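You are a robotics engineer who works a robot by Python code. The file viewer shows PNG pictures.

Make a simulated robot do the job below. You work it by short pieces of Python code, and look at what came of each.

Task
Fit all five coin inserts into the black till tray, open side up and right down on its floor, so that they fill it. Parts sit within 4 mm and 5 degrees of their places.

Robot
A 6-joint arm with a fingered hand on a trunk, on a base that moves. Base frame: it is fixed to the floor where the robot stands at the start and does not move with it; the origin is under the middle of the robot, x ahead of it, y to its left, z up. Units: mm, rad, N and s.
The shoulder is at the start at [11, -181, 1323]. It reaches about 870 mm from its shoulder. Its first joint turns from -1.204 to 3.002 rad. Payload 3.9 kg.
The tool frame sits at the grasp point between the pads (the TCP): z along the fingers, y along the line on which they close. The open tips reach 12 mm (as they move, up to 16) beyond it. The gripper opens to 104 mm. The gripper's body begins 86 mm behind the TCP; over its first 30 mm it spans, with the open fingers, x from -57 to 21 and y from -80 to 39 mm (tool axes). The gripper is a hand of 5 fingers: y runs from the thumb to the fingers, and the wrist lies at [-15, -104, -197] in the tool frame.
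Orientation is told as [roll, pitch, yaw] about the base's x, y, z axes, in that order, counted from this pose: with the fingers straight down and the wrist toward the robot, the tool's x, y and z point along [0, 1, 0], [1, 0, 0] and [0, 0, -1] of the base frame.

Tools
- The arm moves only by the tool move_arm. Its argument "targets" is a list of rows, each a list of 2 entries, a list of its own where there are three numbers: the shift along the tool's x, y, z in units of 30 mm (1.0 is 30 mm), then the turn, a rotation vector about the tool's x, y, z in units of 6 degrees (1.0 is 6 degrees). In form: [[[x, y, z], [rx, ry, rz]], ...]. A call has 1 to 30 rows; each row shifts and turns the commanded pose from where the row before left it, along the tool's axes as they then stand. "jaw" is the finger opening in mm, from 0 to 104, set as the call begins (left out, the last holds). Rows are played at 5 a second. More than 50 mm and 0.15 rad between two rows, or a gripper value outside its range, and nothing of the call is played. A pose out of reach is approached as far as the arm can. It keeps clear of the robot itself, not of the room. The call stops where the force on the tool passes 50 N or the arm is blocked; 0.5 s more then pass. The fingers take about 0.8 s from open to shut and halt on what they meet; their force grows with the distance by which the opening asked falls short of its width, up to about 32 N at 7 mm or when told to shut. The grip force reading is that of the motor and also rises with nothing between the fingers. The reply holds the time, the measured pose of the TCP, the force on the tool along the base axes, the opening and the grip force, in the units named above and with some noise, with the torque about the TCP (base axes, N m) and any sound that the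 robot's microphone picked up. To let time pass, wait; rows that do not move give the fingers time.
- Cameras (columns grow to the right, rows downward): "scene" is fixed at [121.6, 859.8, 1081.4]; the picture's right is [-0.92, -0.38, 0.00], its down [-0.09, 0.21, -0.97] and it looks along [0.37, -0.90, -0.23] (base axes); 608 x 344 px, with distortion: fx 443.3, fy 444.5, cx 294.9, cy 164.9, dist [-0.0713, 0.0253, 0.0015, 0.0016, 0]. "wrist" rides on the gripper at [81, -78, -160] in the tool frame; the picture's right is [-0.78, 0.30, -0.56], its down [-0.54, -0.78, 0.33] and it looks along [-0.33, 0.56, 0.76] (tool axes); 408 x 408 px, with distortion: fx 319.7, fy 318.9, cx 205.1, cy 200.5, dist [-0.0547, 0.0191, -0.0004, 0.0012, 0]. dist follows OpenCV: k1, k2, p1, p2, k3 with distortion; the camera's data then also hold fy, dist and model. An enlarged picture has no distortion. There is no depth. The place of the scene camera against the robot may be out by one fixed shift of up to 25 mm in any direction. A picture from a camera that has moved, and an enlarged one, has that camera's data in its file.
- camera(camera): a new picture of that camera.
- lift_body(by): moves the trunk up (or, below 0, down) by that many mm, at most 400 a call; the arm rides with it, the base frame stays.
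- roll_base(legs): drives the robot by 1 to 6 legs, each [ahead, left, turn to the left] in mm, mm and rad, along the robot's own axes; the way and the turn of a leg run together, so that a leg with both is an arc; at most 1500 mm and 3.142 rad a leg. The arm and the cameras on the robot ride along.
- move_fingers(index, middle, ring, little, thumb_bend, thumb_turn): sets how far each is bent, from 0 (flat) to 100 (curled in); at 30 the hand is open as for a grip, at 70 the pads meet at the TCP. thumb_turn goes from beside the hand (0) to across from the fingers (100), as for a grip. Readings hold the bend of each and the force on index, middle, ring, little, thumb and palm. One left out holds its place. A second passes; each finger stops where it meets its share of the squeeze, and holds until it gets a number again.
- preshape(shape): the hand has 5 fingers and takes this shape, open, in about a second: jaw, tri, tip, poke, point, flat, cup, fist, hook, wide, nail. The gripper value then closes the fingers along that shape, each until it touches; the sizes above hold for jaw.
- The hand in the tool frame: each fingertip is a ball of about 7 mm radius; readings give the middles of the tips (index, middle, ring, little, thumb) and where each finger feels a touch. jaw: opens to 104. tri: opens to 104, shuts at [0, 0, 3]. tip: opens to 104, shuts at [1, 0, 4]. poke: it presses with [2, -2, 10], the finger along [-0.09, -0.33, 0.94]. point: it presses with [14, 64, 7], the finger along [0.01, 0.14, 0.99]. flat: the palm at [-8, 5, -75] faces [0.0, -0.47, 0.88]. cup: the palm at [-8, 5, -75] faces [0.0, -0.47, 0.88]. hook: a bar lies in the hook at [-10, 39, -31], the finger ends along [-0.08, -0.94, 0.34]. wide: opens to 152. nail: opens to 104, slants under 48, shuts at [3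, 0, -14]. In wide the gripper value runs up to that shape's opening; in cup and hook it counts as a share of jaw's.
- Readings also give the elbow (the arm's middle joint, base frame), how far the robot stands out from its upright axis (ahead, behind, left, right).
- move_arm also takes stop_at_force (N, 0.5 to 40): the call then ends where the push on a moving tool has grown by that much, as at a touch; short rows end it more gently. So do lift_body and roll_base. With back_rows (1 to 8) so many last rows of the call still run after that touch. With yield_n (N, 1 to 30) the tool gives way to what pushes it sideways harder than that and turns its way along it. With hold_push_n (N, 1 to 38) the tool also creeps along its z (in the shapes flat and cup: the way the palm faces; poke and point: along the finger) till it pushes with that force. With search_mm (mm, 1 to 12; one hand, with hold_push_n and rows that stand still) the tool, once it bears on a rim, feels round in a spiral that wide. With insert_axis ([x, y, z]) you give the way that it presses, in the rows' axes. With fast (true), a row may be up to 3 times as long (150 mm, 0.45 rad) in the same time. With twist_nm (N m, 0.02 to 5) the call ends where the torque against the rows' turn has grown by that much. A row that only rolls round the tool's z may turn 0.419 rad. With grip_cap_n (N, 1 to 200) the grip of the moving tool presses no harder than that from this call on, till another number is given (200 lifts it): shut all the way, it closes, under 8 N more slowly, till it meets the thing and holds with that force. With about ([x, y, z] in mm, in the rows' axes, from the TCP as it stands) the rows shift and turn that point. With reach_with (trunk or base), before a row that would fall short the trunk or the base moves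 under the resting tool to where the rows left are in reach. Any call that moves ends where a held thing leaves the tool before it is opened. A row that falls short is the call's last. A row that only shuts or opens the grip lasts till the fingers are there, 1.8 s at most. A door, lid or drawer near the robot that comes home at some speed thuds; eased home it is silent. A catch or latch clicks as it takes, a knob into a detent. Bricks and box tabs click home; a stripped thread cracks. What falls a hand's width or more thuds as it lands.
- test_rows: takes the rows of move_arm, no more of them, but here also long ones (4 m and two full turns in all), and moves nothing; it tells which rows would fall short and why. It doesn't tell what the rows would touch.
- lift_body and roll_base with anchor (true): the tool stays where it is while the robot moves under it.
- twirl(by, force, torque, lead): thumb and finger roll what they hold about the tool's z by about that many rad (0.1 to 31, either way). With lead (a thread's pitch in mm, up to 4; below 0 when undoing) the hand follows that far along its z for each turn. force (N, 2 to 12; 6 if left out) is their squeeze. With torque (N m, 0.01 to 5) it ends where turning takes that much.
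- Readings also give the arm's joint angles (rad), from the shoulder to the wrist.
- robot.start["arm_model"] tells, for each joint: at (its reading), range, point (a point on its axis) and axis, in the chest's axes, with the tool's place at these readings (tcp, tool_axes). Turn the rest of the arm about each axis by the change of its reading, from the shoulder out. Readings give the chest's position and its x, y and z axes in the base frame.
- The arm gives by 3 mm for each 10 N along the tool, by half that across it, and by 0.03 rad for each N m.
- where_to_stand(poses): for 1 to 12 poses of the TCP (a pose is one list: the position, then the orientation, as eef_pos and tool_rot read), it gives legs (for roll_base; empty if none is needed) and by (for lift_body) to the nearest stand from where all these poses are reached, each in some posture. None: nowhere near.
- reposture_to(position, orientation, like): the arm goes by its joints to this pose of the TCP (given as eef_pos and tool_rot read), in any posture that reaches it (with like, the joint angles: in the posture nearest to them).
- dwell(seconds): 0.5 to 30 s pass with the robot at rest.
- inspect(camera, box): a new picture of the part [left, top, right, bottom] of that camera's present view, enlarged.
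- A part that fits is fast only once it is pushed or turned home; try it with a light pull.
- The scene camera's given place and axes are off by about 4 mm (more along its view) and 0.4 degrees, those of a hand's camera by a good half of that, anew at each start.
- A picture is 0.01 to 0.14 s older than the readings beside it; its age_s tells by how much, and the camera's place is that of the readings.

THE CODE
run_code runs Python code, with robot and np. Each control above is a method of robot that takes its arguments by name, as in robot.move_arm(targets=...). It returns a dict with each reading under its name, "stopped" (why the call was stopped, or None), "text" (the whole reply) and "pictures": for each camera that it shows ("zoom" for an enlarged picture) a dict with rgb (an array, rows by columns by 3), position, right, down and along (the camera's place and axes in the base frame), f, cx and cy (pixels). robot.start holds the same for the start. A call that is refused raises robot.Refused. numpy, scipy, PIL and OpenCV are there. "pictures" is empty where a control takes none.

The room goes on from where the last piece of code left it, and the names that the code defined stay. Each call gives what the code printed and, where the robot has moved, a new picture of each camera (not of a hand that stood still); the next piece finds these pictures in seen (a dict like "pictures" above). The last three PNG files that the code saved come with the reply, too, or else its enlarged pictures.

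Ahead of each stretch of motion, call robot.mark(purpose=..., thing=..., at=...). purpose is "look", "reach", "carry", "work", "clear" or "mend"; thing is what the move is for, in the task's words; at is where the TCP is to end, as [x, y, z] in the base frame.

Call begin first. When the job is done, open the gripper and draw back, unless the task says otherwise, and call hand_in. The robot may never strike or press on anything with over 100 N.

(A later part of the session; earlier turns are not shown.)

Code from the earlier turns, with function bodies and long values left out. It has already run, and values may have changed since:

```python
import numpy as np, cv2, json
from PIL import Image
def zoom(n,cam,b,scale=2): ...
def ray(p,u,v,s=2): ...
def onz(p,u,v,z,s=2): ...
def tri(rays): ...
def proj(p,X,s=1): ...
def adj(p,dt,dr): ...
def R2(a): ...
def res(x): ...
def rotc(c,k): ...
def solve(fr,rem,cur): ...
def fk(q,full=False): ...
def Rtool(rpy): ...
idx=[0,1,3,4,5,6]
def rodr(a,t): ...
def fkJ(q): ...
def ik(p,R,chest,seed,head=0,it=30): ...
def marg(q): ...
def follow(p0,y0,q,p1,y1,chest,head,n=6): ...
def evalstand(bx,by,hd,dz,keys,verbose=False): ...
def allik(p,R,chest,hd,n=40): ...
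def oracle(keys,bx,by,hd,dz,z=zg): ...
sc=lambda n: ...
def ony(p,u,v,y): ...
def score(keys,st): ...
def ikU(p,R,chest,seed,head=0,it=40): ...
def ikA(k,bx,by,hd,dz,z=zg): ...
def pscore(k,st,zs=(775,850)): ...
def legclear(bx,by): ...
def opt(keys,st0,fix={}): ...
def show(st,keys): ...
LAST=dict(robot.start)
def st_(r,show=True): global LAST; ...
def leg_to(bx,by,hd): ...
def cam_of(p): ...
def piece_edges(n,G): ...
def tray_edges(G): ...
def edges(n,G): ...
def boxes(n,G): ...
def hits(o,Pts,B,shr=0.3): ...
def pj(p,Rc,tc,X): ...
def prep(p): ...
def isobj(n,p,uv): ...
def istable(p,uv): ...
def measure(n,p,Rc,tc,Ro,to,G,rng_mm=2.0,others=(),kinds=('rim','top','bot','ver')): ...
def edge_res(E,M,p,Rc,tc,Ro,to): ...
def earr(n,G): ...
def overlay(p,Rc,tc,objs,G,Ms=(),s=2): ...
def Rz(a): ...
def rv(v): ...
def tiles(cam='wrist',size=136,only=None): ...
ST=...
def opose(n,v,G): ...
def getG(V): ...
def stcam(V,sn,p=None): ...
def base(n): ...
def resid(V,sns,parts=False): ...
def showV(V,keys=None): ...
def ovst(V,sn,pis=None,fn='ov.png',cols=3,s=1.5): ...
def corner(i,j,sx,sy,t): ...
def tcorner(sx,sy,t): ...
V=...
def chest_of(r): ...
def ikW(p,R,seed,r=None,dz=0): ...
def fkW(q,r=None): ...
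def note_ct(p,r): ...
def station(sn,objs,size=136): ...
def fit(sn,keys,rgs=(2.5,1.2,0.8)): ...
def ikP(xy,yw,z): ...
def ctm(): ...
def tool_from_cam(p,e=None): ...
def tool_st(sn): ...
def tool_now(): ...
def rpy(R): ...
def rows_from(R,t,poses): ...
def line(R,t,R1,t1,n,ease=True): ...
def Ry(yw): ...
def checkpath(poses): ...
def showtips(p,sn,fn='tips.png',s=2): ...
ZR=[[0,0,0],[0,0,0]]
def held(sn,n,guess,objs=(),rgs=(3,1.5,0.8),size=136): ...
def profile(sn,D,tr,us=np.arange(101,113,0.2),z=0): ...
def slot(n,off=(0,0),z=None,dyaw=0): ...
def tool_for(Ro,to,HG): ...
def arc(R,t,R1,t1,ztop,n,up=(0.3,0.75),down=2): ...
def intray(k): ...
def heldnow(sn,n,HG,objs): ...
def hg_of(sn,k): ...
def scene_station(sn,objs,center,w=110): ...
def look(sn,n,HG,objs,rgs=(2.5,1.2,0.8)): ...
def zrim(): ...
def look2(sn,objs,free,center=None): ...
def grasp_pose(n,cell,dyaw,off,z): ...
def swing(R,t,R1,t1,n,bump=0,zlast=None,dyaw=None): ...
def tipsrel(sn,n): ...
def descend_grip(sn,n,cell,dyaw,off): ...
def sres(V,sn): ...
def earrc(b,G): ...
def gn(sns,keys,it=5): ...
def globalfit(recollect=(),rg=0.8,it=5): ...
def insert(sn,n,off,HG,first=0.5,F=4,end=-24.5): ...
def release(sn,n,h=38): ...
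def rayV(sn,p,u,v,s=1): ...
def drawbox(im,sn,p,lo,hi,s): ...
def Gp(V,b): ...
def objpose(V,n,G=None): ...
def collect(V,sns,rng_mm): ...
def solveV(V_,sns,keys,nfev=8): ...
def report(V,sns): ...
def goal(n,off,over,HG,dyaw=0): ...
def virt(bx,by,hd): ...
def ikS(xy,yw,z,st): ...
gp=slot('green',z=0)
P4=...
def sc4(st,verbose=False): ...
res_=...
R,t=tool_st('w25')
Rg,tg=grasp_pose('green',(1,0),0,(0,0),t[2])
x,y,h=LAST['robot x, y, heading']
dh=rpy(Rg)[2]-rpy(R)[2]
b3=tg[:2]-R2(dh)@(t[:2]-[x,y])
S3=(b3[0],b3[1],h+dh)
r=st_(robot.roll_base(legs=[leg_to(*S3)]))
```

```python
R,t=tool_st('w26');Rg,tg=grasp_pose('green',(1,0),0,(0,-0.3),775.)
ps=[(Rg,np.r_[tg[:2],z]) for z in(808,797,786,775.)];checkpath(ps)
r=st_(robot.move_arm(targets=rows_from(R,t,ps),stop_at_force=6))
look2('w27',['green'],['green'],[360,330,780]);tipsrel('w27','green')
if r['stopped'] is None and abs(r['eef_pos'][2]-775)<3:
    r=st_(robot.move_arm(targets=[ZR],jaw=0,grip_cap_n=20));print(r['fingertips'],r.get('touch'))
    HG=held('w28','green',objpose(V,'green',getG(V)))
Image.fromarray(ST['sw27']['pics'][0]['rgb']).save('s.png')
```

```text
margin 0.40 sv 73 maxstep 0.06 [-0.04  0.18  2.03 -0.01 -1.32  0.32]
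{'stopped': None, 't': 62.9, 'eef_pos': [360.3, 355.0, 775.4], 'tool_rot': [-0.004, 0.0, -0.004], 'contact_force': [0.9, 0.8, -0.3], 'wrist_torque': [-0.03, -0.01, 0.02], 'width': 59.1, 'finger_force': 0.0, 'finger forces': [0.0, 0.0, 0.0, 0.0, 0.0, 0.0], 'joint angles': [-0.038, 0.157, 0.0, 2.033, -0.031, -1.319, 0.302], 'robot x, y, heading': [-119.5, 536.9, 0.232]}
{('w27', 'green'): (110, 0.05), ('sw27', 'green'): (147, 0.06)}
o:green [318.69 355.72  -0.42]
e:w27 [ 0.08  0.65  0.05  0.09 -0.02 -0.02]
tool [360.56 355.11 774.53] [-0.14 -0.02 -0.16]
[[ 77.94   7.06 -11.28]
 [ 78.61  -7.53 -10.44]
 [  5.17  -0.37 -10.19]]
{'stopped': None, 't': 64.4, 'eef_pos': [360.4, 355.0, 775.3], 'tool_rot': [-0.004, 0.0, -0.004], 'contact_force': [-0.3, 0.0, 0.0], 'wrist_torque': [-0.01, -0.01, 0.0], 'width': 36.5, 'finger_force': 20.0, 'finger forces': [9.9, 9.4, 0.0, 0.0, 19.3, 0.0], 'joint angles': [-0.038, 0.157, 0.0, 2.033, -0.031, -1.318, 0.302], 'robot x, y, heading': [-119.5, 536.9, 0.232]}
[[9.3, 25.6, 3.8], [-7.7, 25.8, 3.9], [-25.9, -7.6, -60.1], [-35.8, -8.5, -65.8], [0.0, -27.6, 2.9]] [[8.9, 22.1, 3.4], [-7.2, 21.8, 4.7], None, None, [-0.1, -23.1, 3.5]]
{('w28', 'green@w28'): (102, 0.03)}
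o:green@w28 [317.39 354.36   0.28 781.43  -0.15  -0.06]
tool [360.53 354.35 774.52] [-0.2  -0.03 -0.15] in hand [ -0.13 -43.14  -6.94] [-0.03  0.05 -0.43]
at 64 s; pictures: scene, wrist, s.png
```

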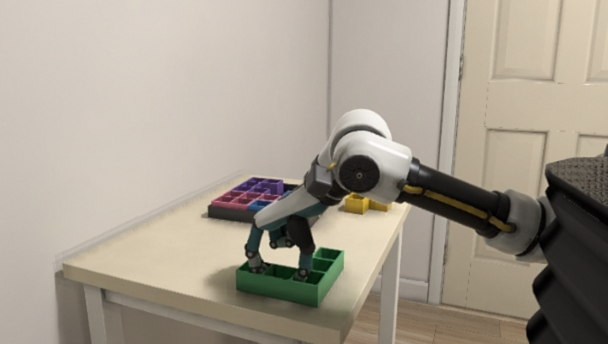

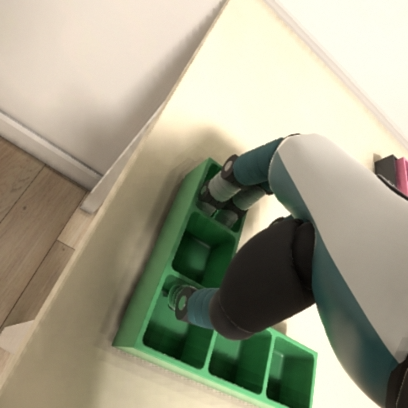

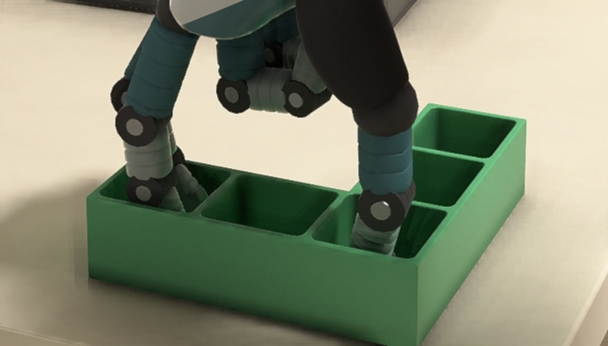

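```python
S4=(-140,170,0.3);print(sc4(S4,True))
R,t=tool_st('w28');Rh,th=goal('green',(-0.3,-0.3),27,HG)
x,y,h=LAST['robot x, y, heading'];Q=Rz(h-S4[2])
R1=Q@Rh;t1=Q@(th-[S4[0],S4[1],0])+[x,y,0];print(th,t1,np.degrees(rpy(R1)))
ps=[(R,t+[0,0,12])];mid=line(R,t,R1,t1,14)
for k,(Rm,tm) in enumerate(mid):tm[2]=t[2]+(t1[2]-t[2])*min(1,[0.5,0.72,0.88,0.97,1][min(k,4)])
ps+=mid;checkpath(ps);rows=rows_from(R,t,ps)
print(np.linalg.norm(np.array(rows)[:,1],axis=1).max()*np.radians(6));tr=robot.test_rows(targets=rows)['text'];print(tr)
robot.mark(purpose='carry',thing='green coin insert',at=[float(th[0]),float(th[1]),781.])
if tr.startswith('every row'):
    r=st_(robot.move_arm(targets=rows));print(r['fingertips'],r.get('touch'))
    HG=heldnow('w29','green',HG,[])
```

```text
gr_place 775 [ 0.56  0.53  1.22  1.12 -1.69 -1.39] e0 m0.32 sv67
   gr_place 826 [ 0.57  0.59  1.36  1.19 -1.76 -1.27] e0 m0.24 sv71
   ye_pick 775 [ 0.06  0.88  1.69  1.47 -1.37 -1.14] e0 m0.64 sv64
   ye_pick 826 [ 0.04  1.03  1.8   1.59 -1.33 -1.04] e0 m0.68 sv51
   ye_place 775 [ 0.45  0.31  1.37  0.17 -1.15  0.2 ] e0 m0.71 sv102
   ye_place 826 [ 0.48  0.34  1.49  0.19 -1.29  0.21] e0 m0.71 sv103
0.24329097161648083
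[438.69 -22.82 829.42] [444.75 305.2  829.42] [-0.05  0.02 88.96]
margin 0.24 sv 64 maxstep 0.17 [ 0.56  0.59  1.38  1.2  -1.76 -1.25]
0.13830585071112628
every row is in reach
fingertips at the last pose, as now bent (base frame): [[436.0, 331.0, 826.0], [453.0, 331.0, 826.0], [469.0, 297.0, 890.0], [480.0, 296.0, 896.0], [443.0, 277.0, 827.0]]
{'stopped': None, 't': 68.1, 'eef_pos': [445.1, 304.4, 830.3], 'tool_rot': [0.001, 0.001, 1.551], 'contact_force': [-0.1, -0.1, -0.8], 'wrist_torque': [0.06, 0.03, 0.04], 'width': 36.5, 'finger_force': 19.5, 'finger forces': [10.9, 8.8, 0.0, 0.0, 19.4, 0.1], 'joint angles': [0.548, 0.592, 0.0, 1.41, 1.197, -1.763, -1.227], 'robot x, y, heading': [-119.5, 536.9, 0.232]}
[[9.3, 25.6, 3.8], [-7.7, 25.8, 3.9], [-24.8, -5.7, -66.4], [-37.0, -5.8, -70.8], [2.3, -28.3, 3.3]] [[8.4, 21.7, 4.1], [-7.2, 21.1, 3.6], None, None, [2.0, -23.9, 3.9]]
{('w29', 'green@w29'): (123, 0.07)}
o:green@w29 [441.2  262.24  87.85 836.54   0.06   1.96]
tool [443.37 305.71 829.43] [ 0.08  0.05 88.77] in hand [  1.25 -43.51  -7.07] [-0.06  1.88  0.93]
at 68 s; pictures: scene, wrist, 454_zoom.png, 455_zoom.png, 456_zoom.png
```

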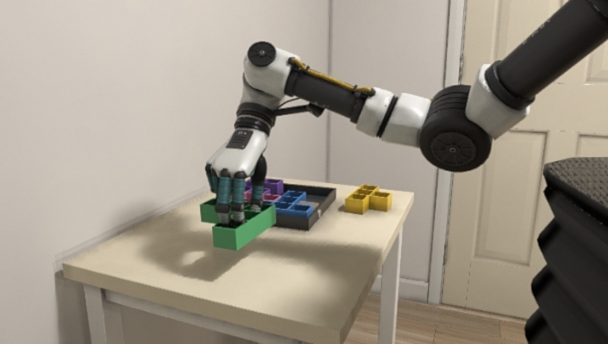

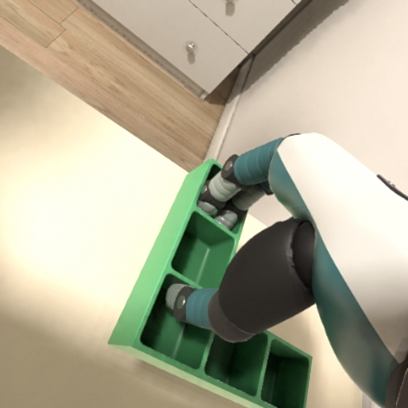

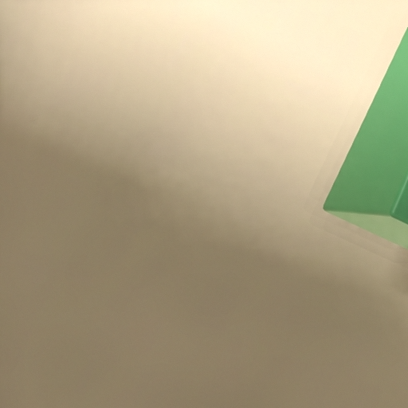

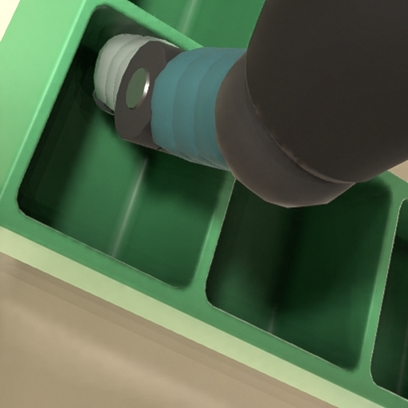

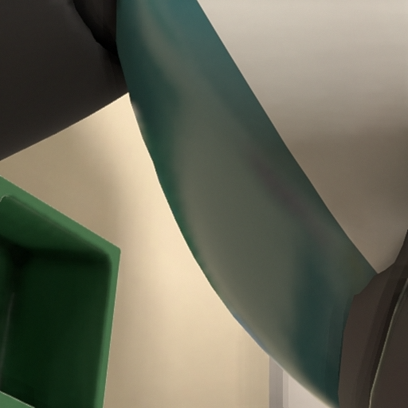

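```python
R,t=tool_st('w29');Rh,th=goal('green',(-0.3,-0.3),27,HG)
x,y,h=LAST['robot x, y, heading'];dh=rpy(Rh)[2]-rpy(R)[2]
b4=th[:2]-R2(dh)@(t[:2]-[x,y]);S4=(b4[0],b4[1],h+dh);print(S4,sc4(S4))
r=st_(robot.roll_base(legs=[leg_to(*S4)]));print(r['fingertips'],r.get('touch'))
HG=look('w30','green',HG,['tray','blue@in','pink@in','purple@in'],rgs=(3,1.5,0.8));ovst(V,'w30',s=1);ovst(V,'sw30',cols=1,s=2,fn='ov2.png')
```

```text
(np.float64(-143.02060845472658), np.float64(154.3598474362115), np.float64(0.3269809529018082)) 0.2631978357290259
{'stopped': None, 't': 71.4, 'eef_pos': [442.8, -17.3, 830.9], 'tool_rot': [0.002, 0.002, 1.644], 'contact_force': [0.6, -0.2, -1.1], 'wrist_torque': [0.01, 0.0, 0.01], 'width': 36.5, 'finger_force': 19.7, 'finger forces': [10.5, 9.5, 0.0, 0.0, 19.9, 0.0], 'joint angles': [0.548, 0.59, 0.0, 1.414, 1.196, -1.763, -1.223], 'robot x, y, heading': [-139.8, 161.7, 0.334]}
[[9.3, 25.6, 3.8], [-7.7, 25.8, 3.9], [-24.8, -5.7, -66.4], [-37.0, -5.8, -70.8], [0.4, -28.8, 2.1]] [[8.4, 21.0, 4.2], [-8.2, 20.6, 4.3], None, None, [1.2, -23.6, 2.8]]
green@w30 bottom off [2.18 4.23] over rim 28.8 tilt/yaw [-0.05  1.94  0.98]
{('w30', 'tray'): (40, 0.12), ('w30', 'blue@in'): (40, 0.04), ('w30', 'green@w30'): (117, 0.1), ('w30', 'pink@in'): (13, 0.19), ('w30', 'purple@in'): (41, 0.13), ('sw30', 'green@w30'): (110, 0.1), ('sw30', 'tray'): (29, 0.16), ('sw30', 'blue@in'): (101, 0.14), ('sw30', 'pink@in'): (32, 0.18), ('sw30', 'purple@in'): (38, 0.18)}
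e:w30 [-0.4  -0.23 -0.28 -0.04  0.01 -0.03]
green@w30 bottom off [2.41 4.4 ] over rim 28.3 tilt/yaw [-0.11  1.95  0.93]
in hand [  0.09 -43.38  -7.06] [ 0.02  1.9  -0.  ]
at 71 s; pictures: scene, wrist, ov.png, ov2.png
```

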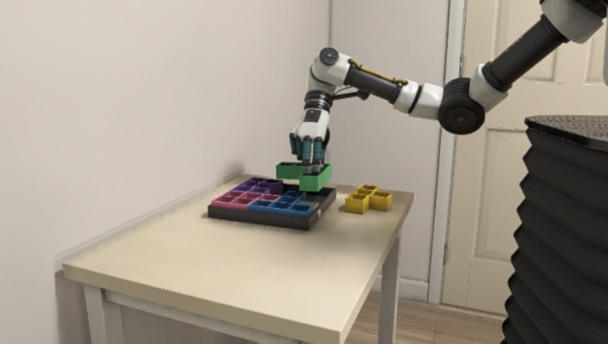

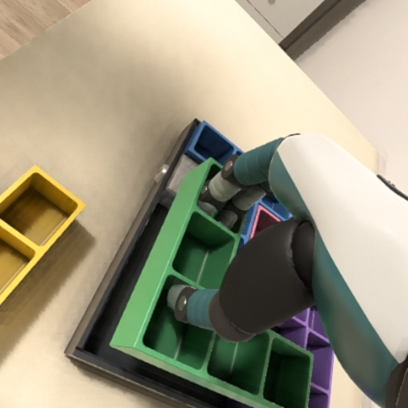

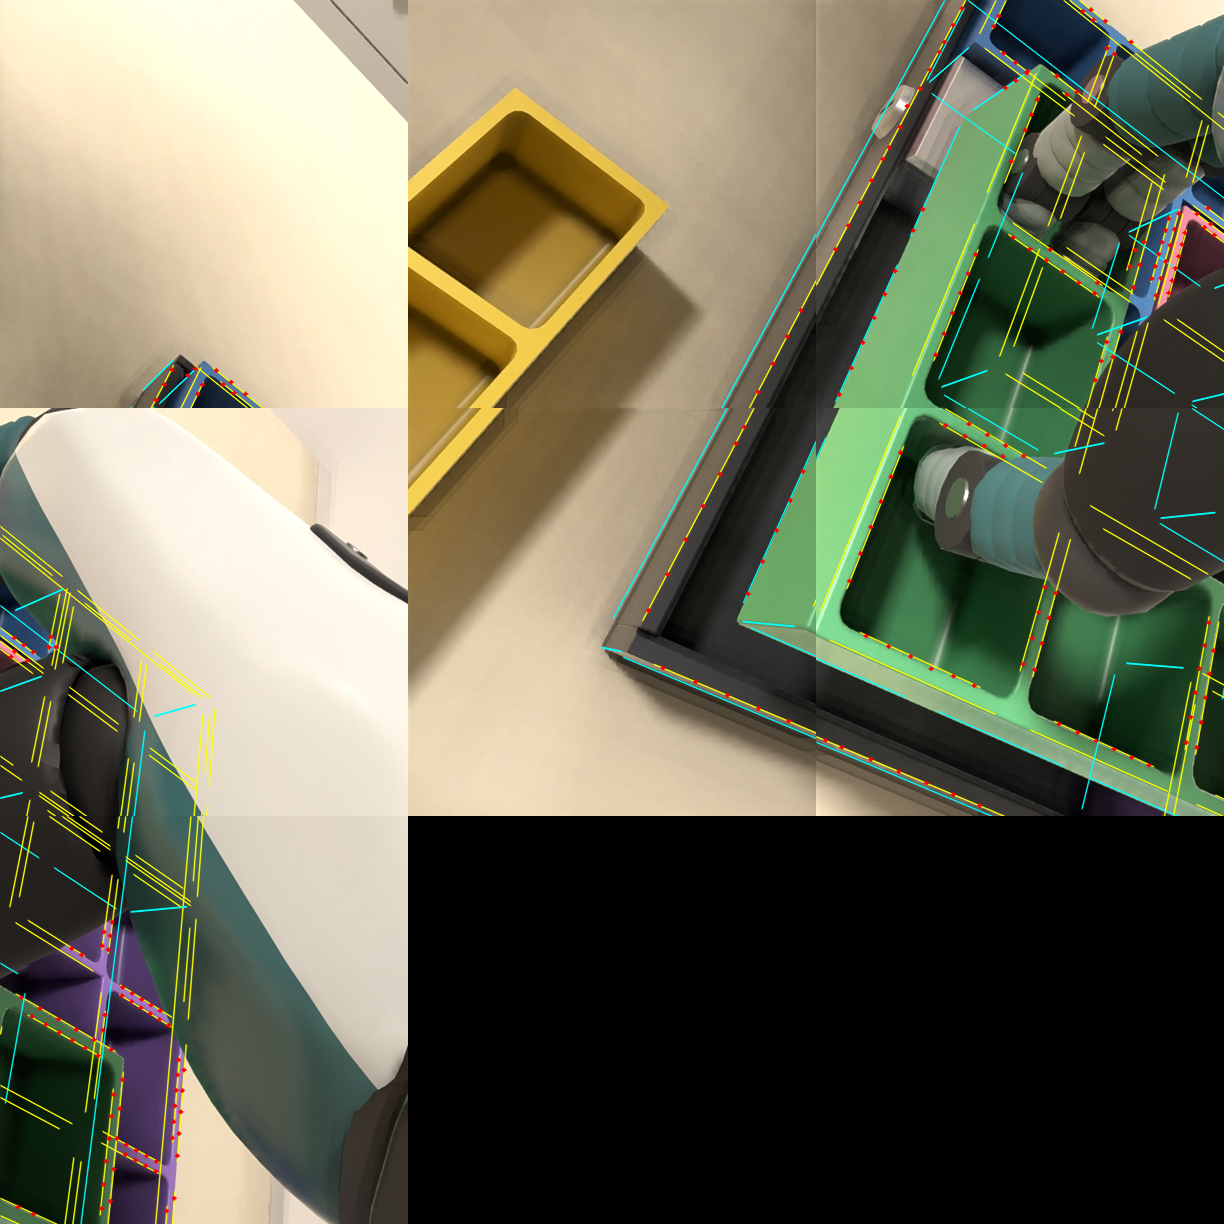

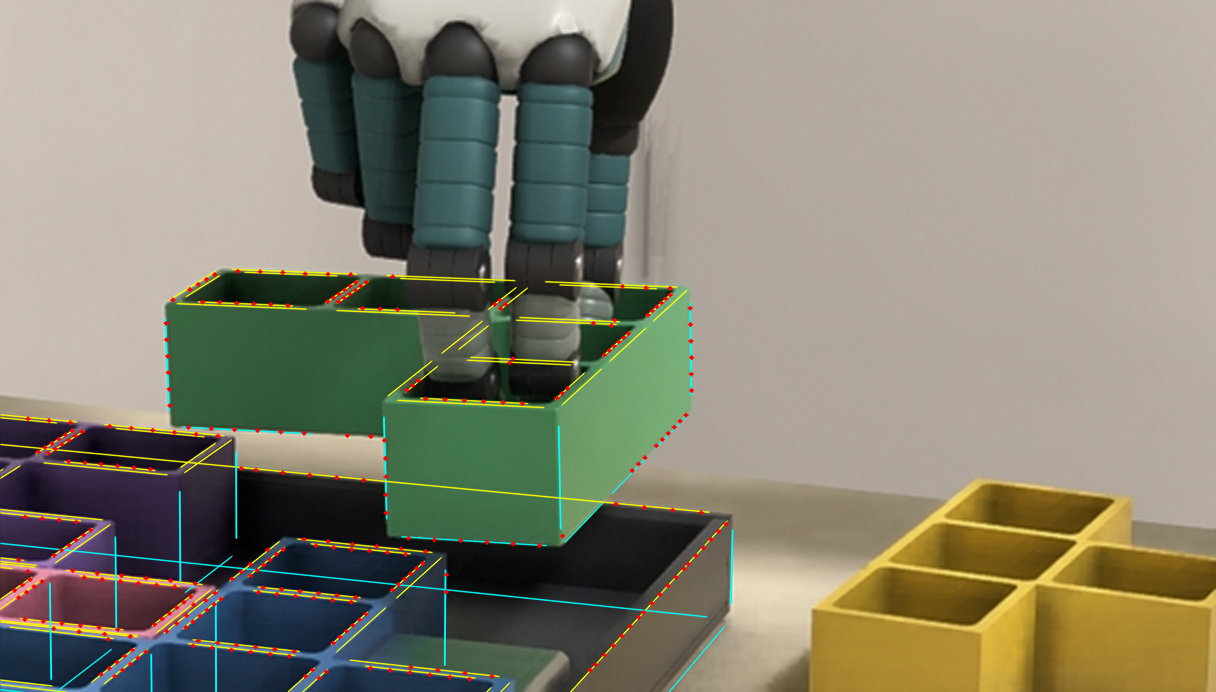

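```python
ST['w30']['objs'].append('yellow');ST['sw30']['objs'].append('yellow')
sd=globalfit(recollect=['w30','sw30'],rg=1.0,it=5);report(V,['w30','sw30'])
for k in('green@w30','blue@in','pink@in','purple@in'):intray(k)
Rt_,tt_=objpose(V,'tray');p=robot.inspect(camera='wrist',box=[135,150,215,230])['pictures']['zoom']
im=cv2.resize((255*(p['rgb']/255.)**0.7).astype(np.uint8),None,fx=2,fy=2,interpolation=cv2.INTER_CUBIC).copy();c=getG(V)['c'];drawbox(im,'w30',p,[-2.5*c,0.5*c,-21.7],[-1.5*c,1.5*c,2.0],2);Image.fromarray(im).save('a.png')
HG=hg_of('w30','green@w30');R,t=tool_st('w30')
R1,t1=goal('green',(-0.2,-0.3),13,HG);print(t1-t)
ps=line(R,t,R1,t1+[0,0,4],2)+[(R1,t1)];checkpath(ps)
r=st_(robot.move_arm(targets=rows_from(R,t,ps),stop_at_force=4))
HG=look('w31','green',HG,['tray','blue@in','pink@in','purple@in'])
Image.fromarray(ST['sw31']['pics'][0]['rgb']).save('s.png')
```

```text
G [ 41.88   0.65  17.5   19.46  31.72 750.32 110.12  27.79]
cs [  2.72  17.46 -11.3   -0.19   0.09  -0.21]
cw [-0.42  3.19 -0.43 -0.17 -0.11  0.04]
fl [6.03]
o:green [318.62 355.4   -0.42]
o:blue [604.28 268.75   3.87]
o:pink [345.93 110.35   3.88]
o:yellow [347.87 -72.95  -3.8 ]
o:purple [ 553.68 -137.41    3.97]
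o:tray [520.05  22.95   3.28]
o:purple@in [606.72 -14.29 -86.71]
o:pink@in [559.91  66.82 -86.51]
d:green [-0.    0.13  0.06  0.08 -0.18]
d:blue [ 0.01 -0.17 -0.08 -0.08  0.13]
d:pink [-0.    0.01  0.04  0.05 -0.09]
d:yellow [ 0.   -0.13 -0.09 -0.11  0.17]
d:purple [-0.01  0.16  0.07  0.06 -0.03]
o:blue@in [473.14 103.94 -86.56]
{('w30', 'tray'): (40, 0.07), ('w30', 'blue@in'): (40, 0.03), ('w30', 'yellow'): (42, 0.04), ('w30', 'green@w30'): (117, 0.09), ('w30', 'pink@in'): (13, 0.18), ('w30', 'purple@in'): (41, 0.14), ('sw30', 'green@w30'): (110, 0.11), ('sw30', 'tray'): (29, 0.14), ('sw30', 'blue@in'): (101, 0.1), ('sw30', 'pink@in'): (32, 0.17), ('sw30', 'purple@in'): (38, 0.14), ('sw30', 'yellow'): (112, 0.08)}
green@w30 bottom off [2.38 4.41] over rim 28.4 tilt/yaw [-0.14  2.02  0.95]
blue@in bottom off [-0.33 -0.22] over rim -21.8 tilt/yaw [0.   0.   0.16]
pink@in bottom off [ 0.42 -0.35] over rim -21.8 tilt/yaw [0.   0.   0.21]
purple@in bottom off [ 0.64 -0.25] over rim -21.8 tilt/yaw [0.   0.   0.01]
[ -2.44  -4.92 -15.26]
margin 0.28 sv 73 maxstep 0.03 [ 0.49  0.61  1.43  1.22 -1.69 -1.24]
{'stopped': None, 't': 73.1, 'eef_pos': [438.5, -24.5, 815.8], 'tool_rot': [-0.032, -0.005, 1.626], 'contact_force': [0.3, -0.1, -1.6], 'wrist_torque': [-0.01, 0.04, -0.01], 'width': 36.5, 'finger_force': 19.9, 'finger forces': [10.5, 9.5, 0.1, 0.0, 19.9, 0.0], 'joint angles': [0.487, 0.613, 0.0, 1.442, 1.216, -1.689, -1.241], 'robot x, y, heading': [-139.8, 161.8, 0.334]}
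green@w31 bottom off [-1.86 -1.66] over rim 13.3 tilt/yaw [ 0.28  0.09 -0.1 ]
{('w31', 'tray'): (42, 0.07), ('w31', 'blue@in'): (53, 0.01), ('w31', 'green@w31'): (108, 0.1), ('w31', 'pink@in'): (11, 0.15), ('w31', 'purple@in'): (33, 0.13), ('sw31', 'green@w31'): (105, 0.17), ('sw31', 'tray'): (26, 0.07), ('sw31', 'blue@in'): (129, 0.08), ('sw31', 'pink@in'): (26, 0.18), ('sw31', 'purple@in'): (33, 0.13)}
e:w31 [ 0.52 -0.05  0.16 -0.04 -0.04  0.09]
green@w31 bottom off [-1.61 -1.54] over rim 13.1 tilt/yaw [ 0.28  0.14 -0.1 ]
in hand [  0.2  -43.39  -7.27] [0.02 1.97 0.01]
at 73 s; pictures: scene, wrist, a.png, s.png
```

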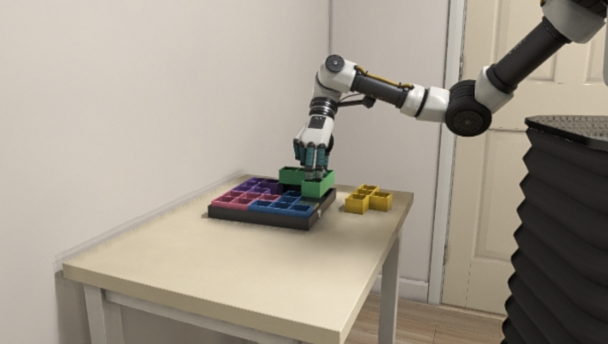

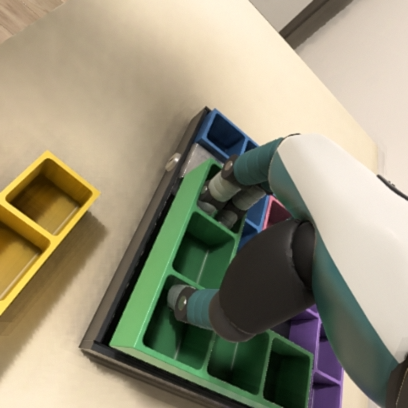

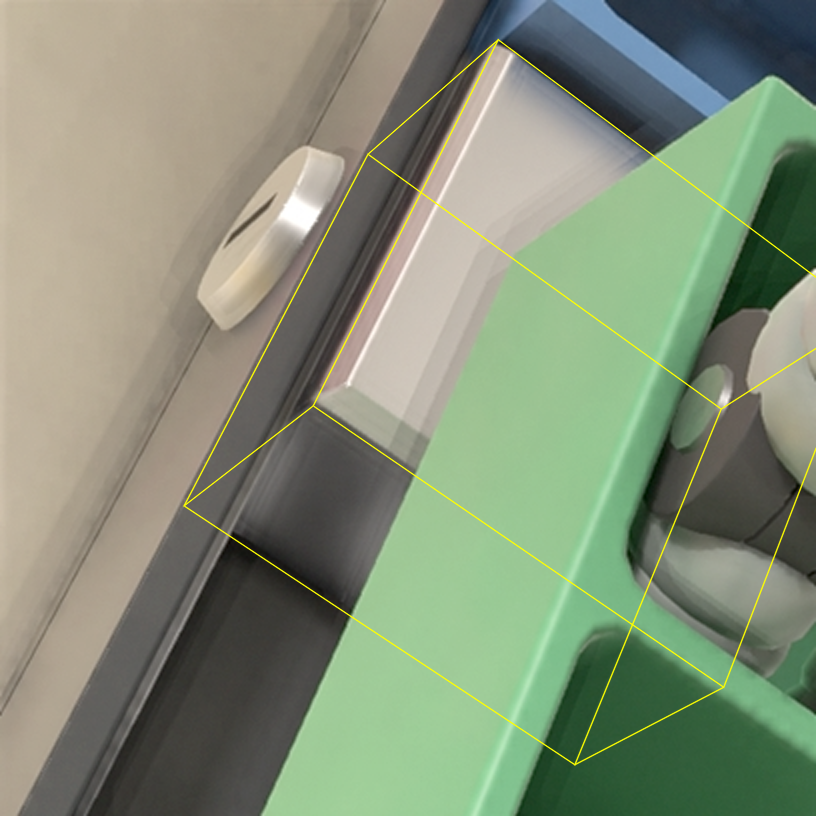

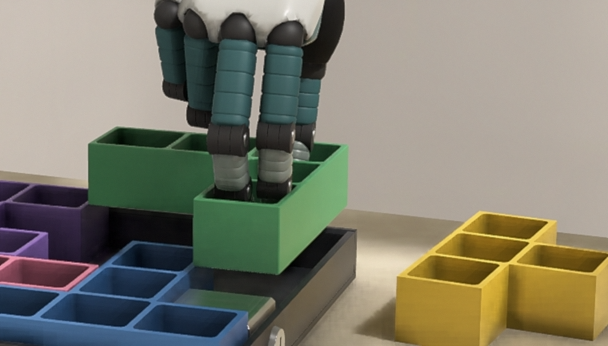

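```python
R,t=tool_st('w31')
ps=[goal('green',(-0.8,-0.7),9,HG),goal('green',(-0.3,-0.4),4.8,HG)]
r=st_(robot.move_arm(targets=rows_from(R,t,ps),stop_at_force=4))
HG=look('w32','green',HG,['tray','blue@in','pink@in','purple@in'])
Image.fromarray(ST['sw32']['pics'][0]['rgb']).save('s.png')
```

```text
{'stopped': None, 't': 74.0, 'eef_pos': [440.6, -22.6, 806.9], 'tool_rot': [-0.033, 0.003, 1.625], 'contact_force': [0.3, 0.0, -1.6], 'wrist_torque': [0.03, 0.05, -0.02], 'width': 36.5, 'finger_force': 20.3, 'finger forces': [10.4, 9.5, 0.0, 0.1, 19.9, 0.0], 'joint angles': [0.492, 0.595, 0.0, 1.419, 1.189, -1.684, -1.258], 'robot x, y, heading': [-139.8, 161.8, 0.334]}
green@w32 bottom off [-0.16 -0.77] over rim 5.8 tilt/yaw [-0.17  0.06 -0.11]
{('w32', 'tray'): (40, 0.05), ('w32', 'blue@in'): (51, 0.03), ('w32', 'green@w32'): (115, 0.09), ('w32', 'pink@in'): (3, 0.14), ('w32', 'purple@in'): (28, 0.16), ('sw32', 'green@w32'): (108, 0.16), ('sw32', 'tray'): (29, 0.08), ('sw32', 'blue@in'): (124, 0.09), ('sw32', 'pink@in'): (26, 0.16), ('sw32', 'purple@in'): (33, 0.1)}
e:w32 [ 0.85  0.36 -0.06  0.03 -0.08  0.01]
green@w32 bottom off [ 0.06 -0.66] over rim 5.6 tilt/yaw [-0.09  0.12 -0.07]
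in hand [  0.32 -43.46  -7.34] [ 0.01  2.02 -0.03]
at 74 s; pictures: scene, wrist, s.png
```

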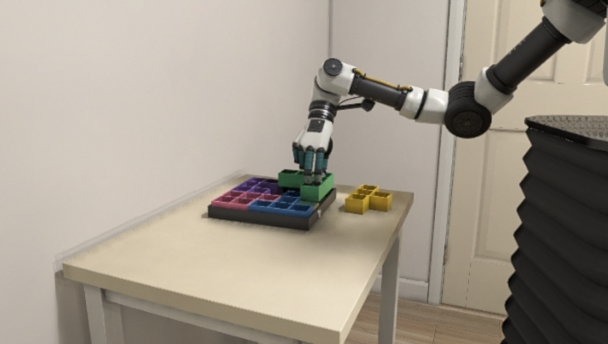

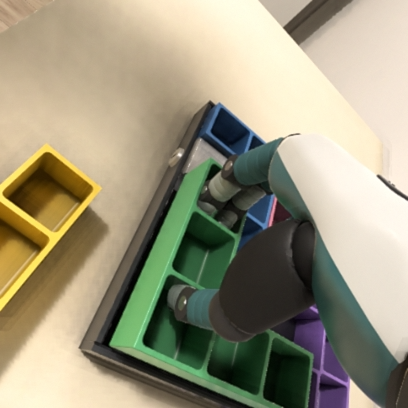

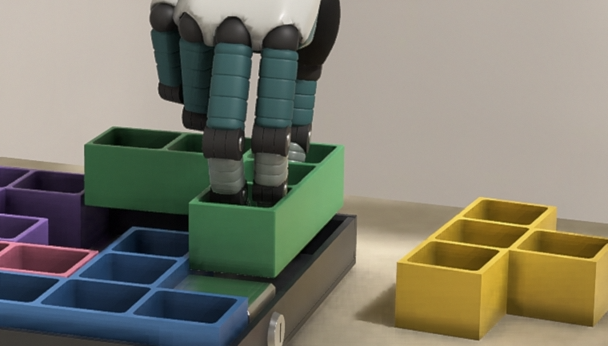

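```python
r=insert('w32','green',(-0.2,-0.5),HG,first=2.0)
HG=look('w33','green',HG,['tray','blue@in','pink@in','purple@in'])
Image.fromarray(ST['sw33']['pics'][0]['rgb']).save('s.png')
```

```text
{'stopped': "stopped in row 7: the force on the tool changed by as much as was asked; the commanded pose now lies on the row's line, as far along as the tool got", 't': 76.2, 'eef_pos': [439.8, -22.8, 779.3], 'tool_rot': [-0.039, -0.002, 1.625], 'contact_force': [-0.3, -0.6, 0.2], 'wrist_torque': [-0.03, 0.0, -0.02], 'width': 36.8, 'finger_force': 20.3, 'finger forces': [10.6, 9.8, 0.0, 0.0, 20.3, 0.0], 'joint angles': [0.482, 0.567, 0.0, 1.353, 1.159, -1.641, -1.326], 'robot x, y, heading': [-139.8, 161.8, 0.334]}
green@w33 bottom off [ 0.23 -0.86] over rim -21.7 tilt/yaw [ 0.14 -0.27  0.01]
{('w33', 'tray'): (40, 0.06), ('w33', 'blue@in'): (52, 0.03), ('w33', 'green@w33'): (101, 0.08), ('w33', 'purple@in'): (20, 0.08), ('sw33', 'green@w33'): (81, 0.1), ('sw33', 'tray'): (31, 0.08), ('sw33', 'blue@in'): (133, 0.08), ('sw33', 'pink@in'): (30, 0.17), ('sw33', 'purple@in'): (43, 0.15)}
e:w33 [-0.07  0.73 -0.27  0.03  0.02  0.06]
green@w33 bottom off [ 0.39 -0.81] over rim -21.8 tilt/yaw [ 0.17 -0.24  0.04]
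in hand [  0.1  -43.55  -7.44] [-0.05  2.02 -0.07]
at 76 s; pictures: scene, wrist, s.png
```

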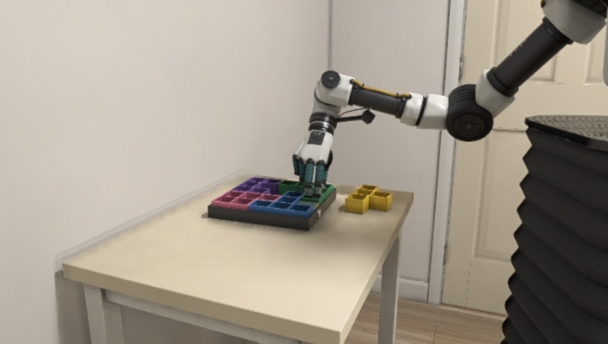

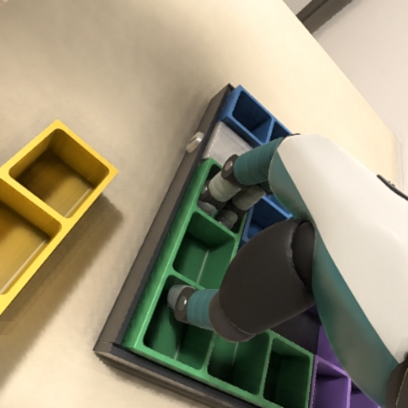

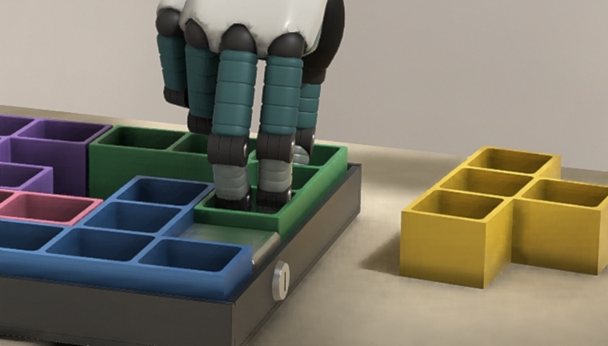

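```python
release('w33','green',h=38)
INS=['green@in','blue@in','pink@in','purple@in']
look2('w34',INS+['tray','yellow'],['green@in'],[480,0,780])
R,t=tool_st('w34');R1,t1=grasp_pose('yellow',(0,0),np.pi/2,(0,0),803)
ps=swing(R,t,R1,t1,6);checkpath(ps);rows=rows_from(R,t,ps)
print(t1);tr=robot.test_rows(targets=rows+[[[0,0,1],[0,0,0]]])['text'];print(tr)
Image.fromarray(ST['sw34']['pics'][0]['rgb']).save('s.png')
```

```text
{'stopped': None, 't': 78.2, 'eef_pos': [440.2, -23.3, 817.8], 'tool_rot': [-0.041, -0.002, 1.625], 'contact_force': [0.9, 0.8, -0.3], 'wrist_torque': [-0.01, -0.01, 0.01], 'width': 59.0, 'finger_force': 0.0, 'finger forces': [0.1, 0.0, 0.1, 0.0, 0.0, 0.0], 'joint angles': [0.487, 0.613, 0.0, 1.452, 1.211, -1.686, -1.237], 'robot x, y, heading': [-139.8, 161.8, 0.334]}
[[9.5, 35.7, 4.2], [-9.2, 36.1, 4.1], [-24.7, -8.0, -56.0], [-34.9, -9.8, -62.5], [0.4, -36.6, 2.8]]
{('w34', 'blue@in'): (60, 0.04), ('w34', 'tray'): (43, 0.09), ('w34', 'yellow'): (49, 0.03), ('w34', 'green@in'): (116, 0.09), ('w34', 'pink@in'): (12, 0.16), ('w34', 'purple@in'): (51, 0.13), ('sw34', 'green@in'): (114, 0.15), ('sw34', 'blue@in'): (149, 0.14), ('sw34', 'pink@in'): (128, 0.14), ('sw34', 'purple@in'): (126, 0.2), ('sw34', 'tray'): (31, 0.16), ('sw34', 'yellow'): (98, 0.12)}
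o:green@in [441.71 -66.27  93.33]
e:w34 [-0.22  0.47 -0.09  0.05  0.03  0.03]
green@in bottom off [ 0.45 -0.84] over rim -21.8 tilt/yaw [0.   0.   0.05]
margin 0.35 sv 53 maxstep 0.10 [-0.01  1.02  1.8   1.57 -1.27 -1.05]
[347.87 -72.95 803.  ]
every row is in reach
fingertips at the last pose, as now bent (base frame): [[343.0, -37.0, 769.0], [361.0, -38.0, 769.0], [374.0, -81.0, 829.0], [385.0, -84.0, 835.0], [347.0, -110.0, 770.0]]
at 78 s; pictures: scene, wrist, s.png
```

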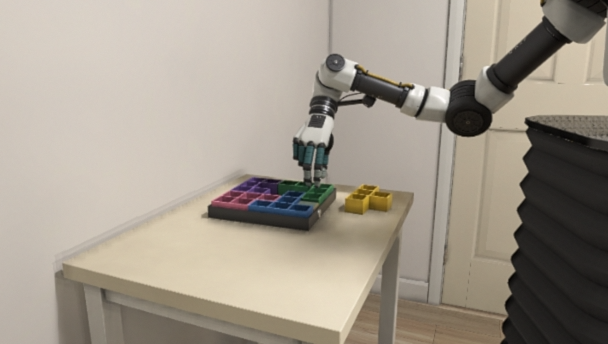

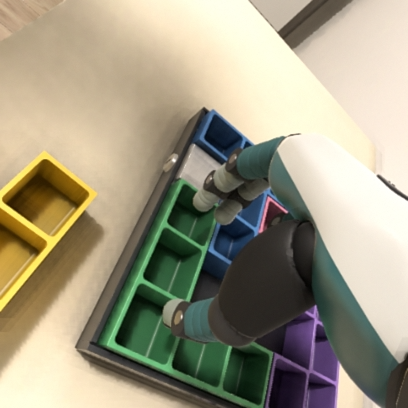

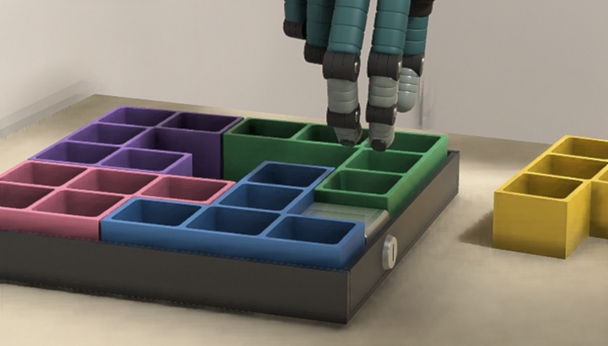

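```python
robot.mark(purpose='reach',thing='yellow coin insert',at=[float(t1[0]),float(t1[1]),775.])
r=st_(robot.move_arm(targets=rows));print(r['fingertips'])
look2('w35',['yellow','tray','blue@in','green@in'],['yellow'],[360,-70,780]);tipsrel('w35','yellow')
Image.fromarray(ST['sw35']['pics'][0]['rgb']).save('s.png')
```

```text
{'stopped': None, 't': 80.5, 'eef_pos': [348.5, -73.4, 804.1], 'tool_rot': [0.001, 0.003, 1.506], 'contact_force': [-0.5, 1.5, -0.6], 'wrist_torque': [0.01, 0.01, 0.0], 'width': 58.9, 'finger_force': 0.1, 'finger forces': [0.1, 0.0, 0.0, 0.0, 0.1, 0.0], 'joint angles': [0.0, 0.997, 0.0, 1.806, 1.538, -1.295, -1.033], 'robot x, y, heading': [-139.8, 161.8, 0.334]}
[[9.5, 35.7, 4.2], [-9.2, 36.1, 4.1], [-24.7, -8.0, -56.0], [-34.9, -9.8, -62.5], [0.4, -36.6, 2.8]]
{('w35', 'tray'): (22, 0.05), ('w35', 'blue@in'): (18, 0.04), ('w35', 'yellow'): (116, 0.05), ('w35', 'green@in'): (16, 0.06), ('sw35', 'yellow'): (129, 0.09), ('sw35', 'tray'): (29, 0.16), ('sw35', 'blue@in'): (87, 0.18), ('sw35', 'green@in'): (119, 0.17)}
o:yellow [347.97 -73.15  -3.77]
e:w35 [ 0.57  0.8  -0.55  0.06 -0.02  0.1 ]
tool [347.51 -72.01 803.35] [ 0.09  0.17 86.34]
[[-10.11  36.78  16.84]
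 [  8.59  37.21  16.91]
 [ -0.87 -35.5   18.43]]
at 81 s; pictures: scene, wrist, s.png
```

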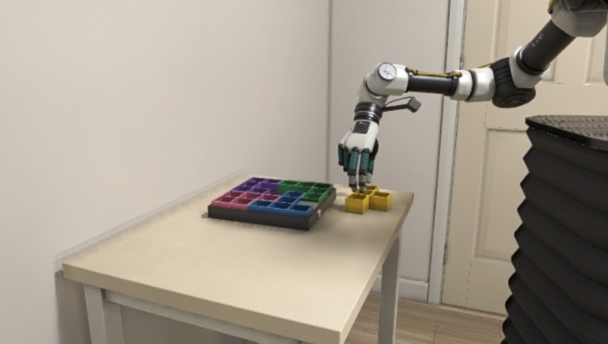

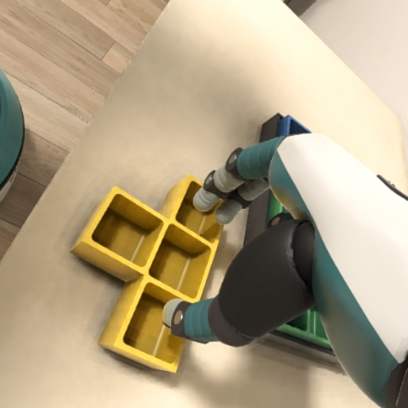

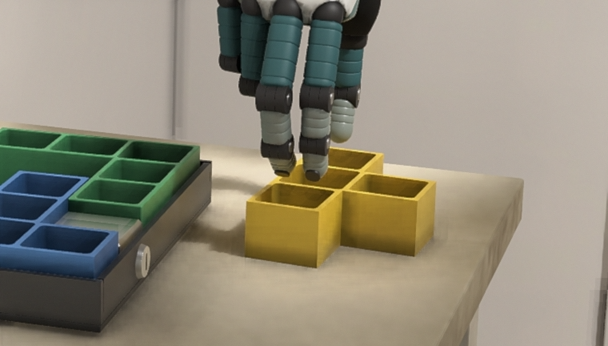

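```python
r=descend_grip('w35','yellow',(0,0),np.pi/2,(0,0))
look2('w36',['yellow','tray','blue@in','green@in'],['yellow'],[360,-70,780]);tipsrel('w36','yellow')
if r['stopped'] is None and abs(r['eef_pos'][2]-775)<3:
    r=st_(robot.move_arm(targets=[ZR],jaw=0,grip_cap_n=18));print(r['fingertips'],r.get('touch'))
    HG=held('w37','yellow',objpose(V,'yellow'),['tray','green@in','blue@in'])
    R,t=tool_st('w37');R1,t1=goal('yellow',(0.5,-0.25),18,HG)
    ps=arc(R,t,R1,t1,826,13);checkpath(ps);rows=rows_from(R,t,ps)
    print(np.linalg.norm(np.array(rows)[:,1],axis=1).max()*np.radians(6),t1);print(robot.test_rows(targets=rows+[[[0,0,1.5],[0,0,0]]])['text'])
Image.fromarray(ST['sw36']['pics'][0]['rgb']).save('s.png')
```

```text
margin 0.69 sv 56 maxstep 0.03 [ 0.01  0.92  1.73  1.49 -1.31 -1.1 ]
{'stopped': None, 't': 82.1, 'eef_pos': [350.5, -73.5, 774.0], 'tool_rot': [-0.003, -0.001, 1.505], 'contact_force': [-0.5, 0.0, 0.4], 'wrist_torque': [0.01, 0.0, 0.02], 'width': 58.9, 'finger_force': 0.0, 'finger forces': [0.1, 0.3, 0.0, 0.0, 0.1, 0.0], 'joint angles': [0.016, 0.911, 0.0, 1.737, 1.475, -1.314, -1.101], 'robot x, y, heading': [-139.8, 161.8, 0.334]}
{('w36', 'tray'): (13, 0.08), ('w36', 'blue@in'): (73, 0.05), ('w36', 'yellow'): (110, 0.05), ('w36', 'green@in'): (4, 0.03), ('sw36', 'yellow'): (101, 0.08), ('sw36', 'tray'): (30, 0.14), ('sw36', 'blue@in'): (87, 0.18), ('sw36', 'green@in'): (120, 0.17)}
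o:yellow [348.24 -73.03  -3.96]
e:w36 [-0.24 -0.03 -0.58  0.08  0.04  0.01]
tool [349.43 -73.16 774.4 ] [-0.18 -0.07 86.32]
[[ -8.46  35.61 -12.  ]
 [ 10.23  36.11 -11.84]
 [  0.99 -36.64 -10.66]]
{'stopped': None, 't': 83.6, 'eef_pos': [350.6, -73.3, 774.2], 'tool_rot': [-0.003, 0.0, 1.505], 'contact_force': [-0.3, -0.3, 0.6], 'wrist_torque': [0.01, 0.03, -0.01], 'width': 38.0, 'finger_force': 17.7, 'finger forces': [9.4, 8.1, 0.0, 0.1, 17.4, 0.0], 'joint angles': [0.016, 0.911, 0.0, 1.738, 1.475, -1.314, -1.1], 'robot x, y, heading': [-139.8, 161.8, 0.334]}
[[8.0, 26.3, 3.5], [-9.5, 26.1, 4.2], [-25.0, -7.8, -59.9], [-35.9, -8.2, -67.0], [0.8, -27.6, 3.2]] [[8.8, 22.5, 3.6], [-8.8, 21.5, 3.6], None, None, [0.8, -23.5, 2.5]]
{('w37', 'tray'): (14, 0.05), ('w37', 'blue@in'): (70, 0.03), ('w37', 'yellow@w37'): (102, 0.02), ('w37', 'green@in'): (4, 0.02)}
o:yellow@w37 [348.26 -74.72  -4.24 782.85  -0.11   0.05]
e:w37 [-0.25 -0.03 -0.1   0.    0.06  0.02]
tool [349.42 -73.21 774.94] [-0.18  0.02 86.33] in hand [ 1.03 -1.58 -7.91] [ 0.25  0.1  90.57]
margin 0.68 sv 49 maxstep 0.15 [ 0.46  0.35  1.5   0.19 -1.28  0.23]
0.13825704225366295 [524.62 -20.04 820.11]
every row is in reach
fingertips at the last pose, as now bent (base frame): [[551.0, -12.0, 771.0], [552.0, -29.0, 771.0], [520.0, -46.0, 835.0], [519.0, -57.0, 842.0], [497.0, -23.0, 772.0]]
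at 84 s; pictures: scene, wrist, s.png
```

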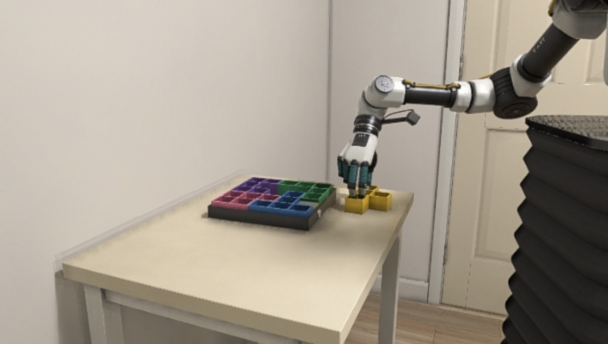

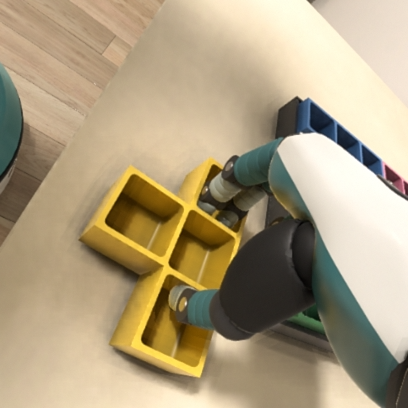

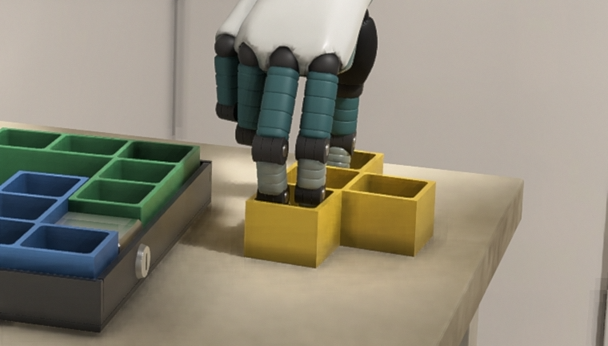

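```python
robot.mark(purpose='carry',thing='yellow coin insert',at=[float(t1[0]),float(t1[1]),780.])
r=st_(robot.move_arm(targets=rows));print(r['fingertips'],r.get('touch'))
HG=look('w38','yellow',HG,['tray']+INS,rgs=(3,1.5,0.8));ovst(V,'w38',s=1);ovst(V,'sw38',cols=1,s=2,fn='ov2.png')
sd=globalfit(it=4)
for k in INS+['yellow@w38']:intray(k)
```

```text
{'stopped': None, 't': 87.6, 'eef_pos': [526.4, -21.3, 820.6], 'tool_rot': [-0.002, -0.002, 0.065], 'contact_force': [-0.4, 0.0, -0.6], 'wrist_torque': [-0.01, 0.0, -0.02], 'width': 36.9, 'finger_force': 17.9, 'finger forces': [9.2, 8.4, 0.0, 0.0, 17.5, 0.0], 'joint angles': [0.456, 0.347, 0.0, 1.51, 0.183, -1.281, 0.237], 'robot x, y, heading': [-139.8, 161.8, 0.334]}
[[8.0, 26.3, 3.5], [-9.5, 26.1, 4.2], [-26.0, -4.8, -65.7], [-36.8, -6.5, -70.7], [0.8, -27.6, 3.2]] [[7.8, 22.4, 4.4], [-9.0, 21.2, 3.0], None, None, [0.7, -23.9, 2.9]]
yellow@w38 bottom off [ 0.73 -2.34] over rim 17.3 tilt/yaw [-1.12 -0.17  0.12]
{('w38', 'tray'): (8, 0.07), ('w38', 'blue@in'): (66, 0.12), ('w38', 'pink@in'): (155, 0.13), ('w38', 'purple@in'): (69, 0.07), ('w38', 'yellow@w38'): (101, 0.05), ('w38', 'green@in'): (60, 0.1), ('sw38', 'yellow@w38'): (90, 0.13), ('sw38', 'tray'): (24, 0.07), ('sw38', 'green@in'): (79, 0.1), ('sw38', 'blue@in'): (145, 0.08), ('sw38', 'pink@in'): (135, 0.15), ('sw38', 'purple@in'): (67, 0.17)}
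e:w38 [-0.22  0.39  0.41 -0.06 -0.06  0.06]
yellow@w38 bottom off [ 0.77 -2.35] over rim 17.1 tilt/yaw [-1.03 -0.15  0.12]
in hand [ 1.1  -1.58 -7.52] [ 0.11 -1.06  0.41]
G [ 41.89   0.65  17.49  19.47  31.75 750.16 110.12  27.79]
cs [  2.55  17.5  -11.35  -0.19   0.1   -0.2 ]
cw [-0.46  3.29 -0.24 -0.15 -0.11  0.03]
fl [6.01]
o:green [318.54 355.37  -0.41]
o:blue [604.32 268.66   3.88]
o:pink [345.9  110.22   3.89]
o:yellow [347.94 -73.19  -3.84]
o:purple [ 553.74 -137.53    3.97]
o:tray [520.14  22.81   3.28]
o:purple@in [606.8  -14.4  -86.69]
o:pink@in [559.89  66.71 -86.52]
d:green [-0.01  0.12  0.07  0.07 -0.14]
d:blue [ 0.02 -0.16 -0.09 -0.11  0.09]
d:pink [-0.   -0.01  0.05  0.05 -0.1 ]
d:yellow [ 0.   -0.12 -0.08 -0.07  0.2 ]
d:purple [-0.01  0.17  0.05  0.06 -0.05]
o:blue@in [473.22 103.84 -86.5 ]
o:green@in [441.77 -66.43  93.35]
green@in bottom off [ 0.44 -0.81] over rim -21.8 tilt/yaw [0.   0.   0.07]
blue@in bottom off [-0.3 -0.2] over rim -21.8 tilt/yaw [0.   0.   0.22]
pink@in bottom off [ 0.31 -0.34] over rim -21.8 tilt/yaw [0.   0.   0.19]
purple@in bottom off [ 0.6  -0.21] over rim -21.8 tilt/yaw [0.   0.   0.02]
yellow@w38 bottom off [ 0.73 -2.31] over rim 17.1 tilt/yaw [-1.04 -0.12  0.12]
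at 88 s; pictures: scene, wrist, ov.png, ov2.png
```

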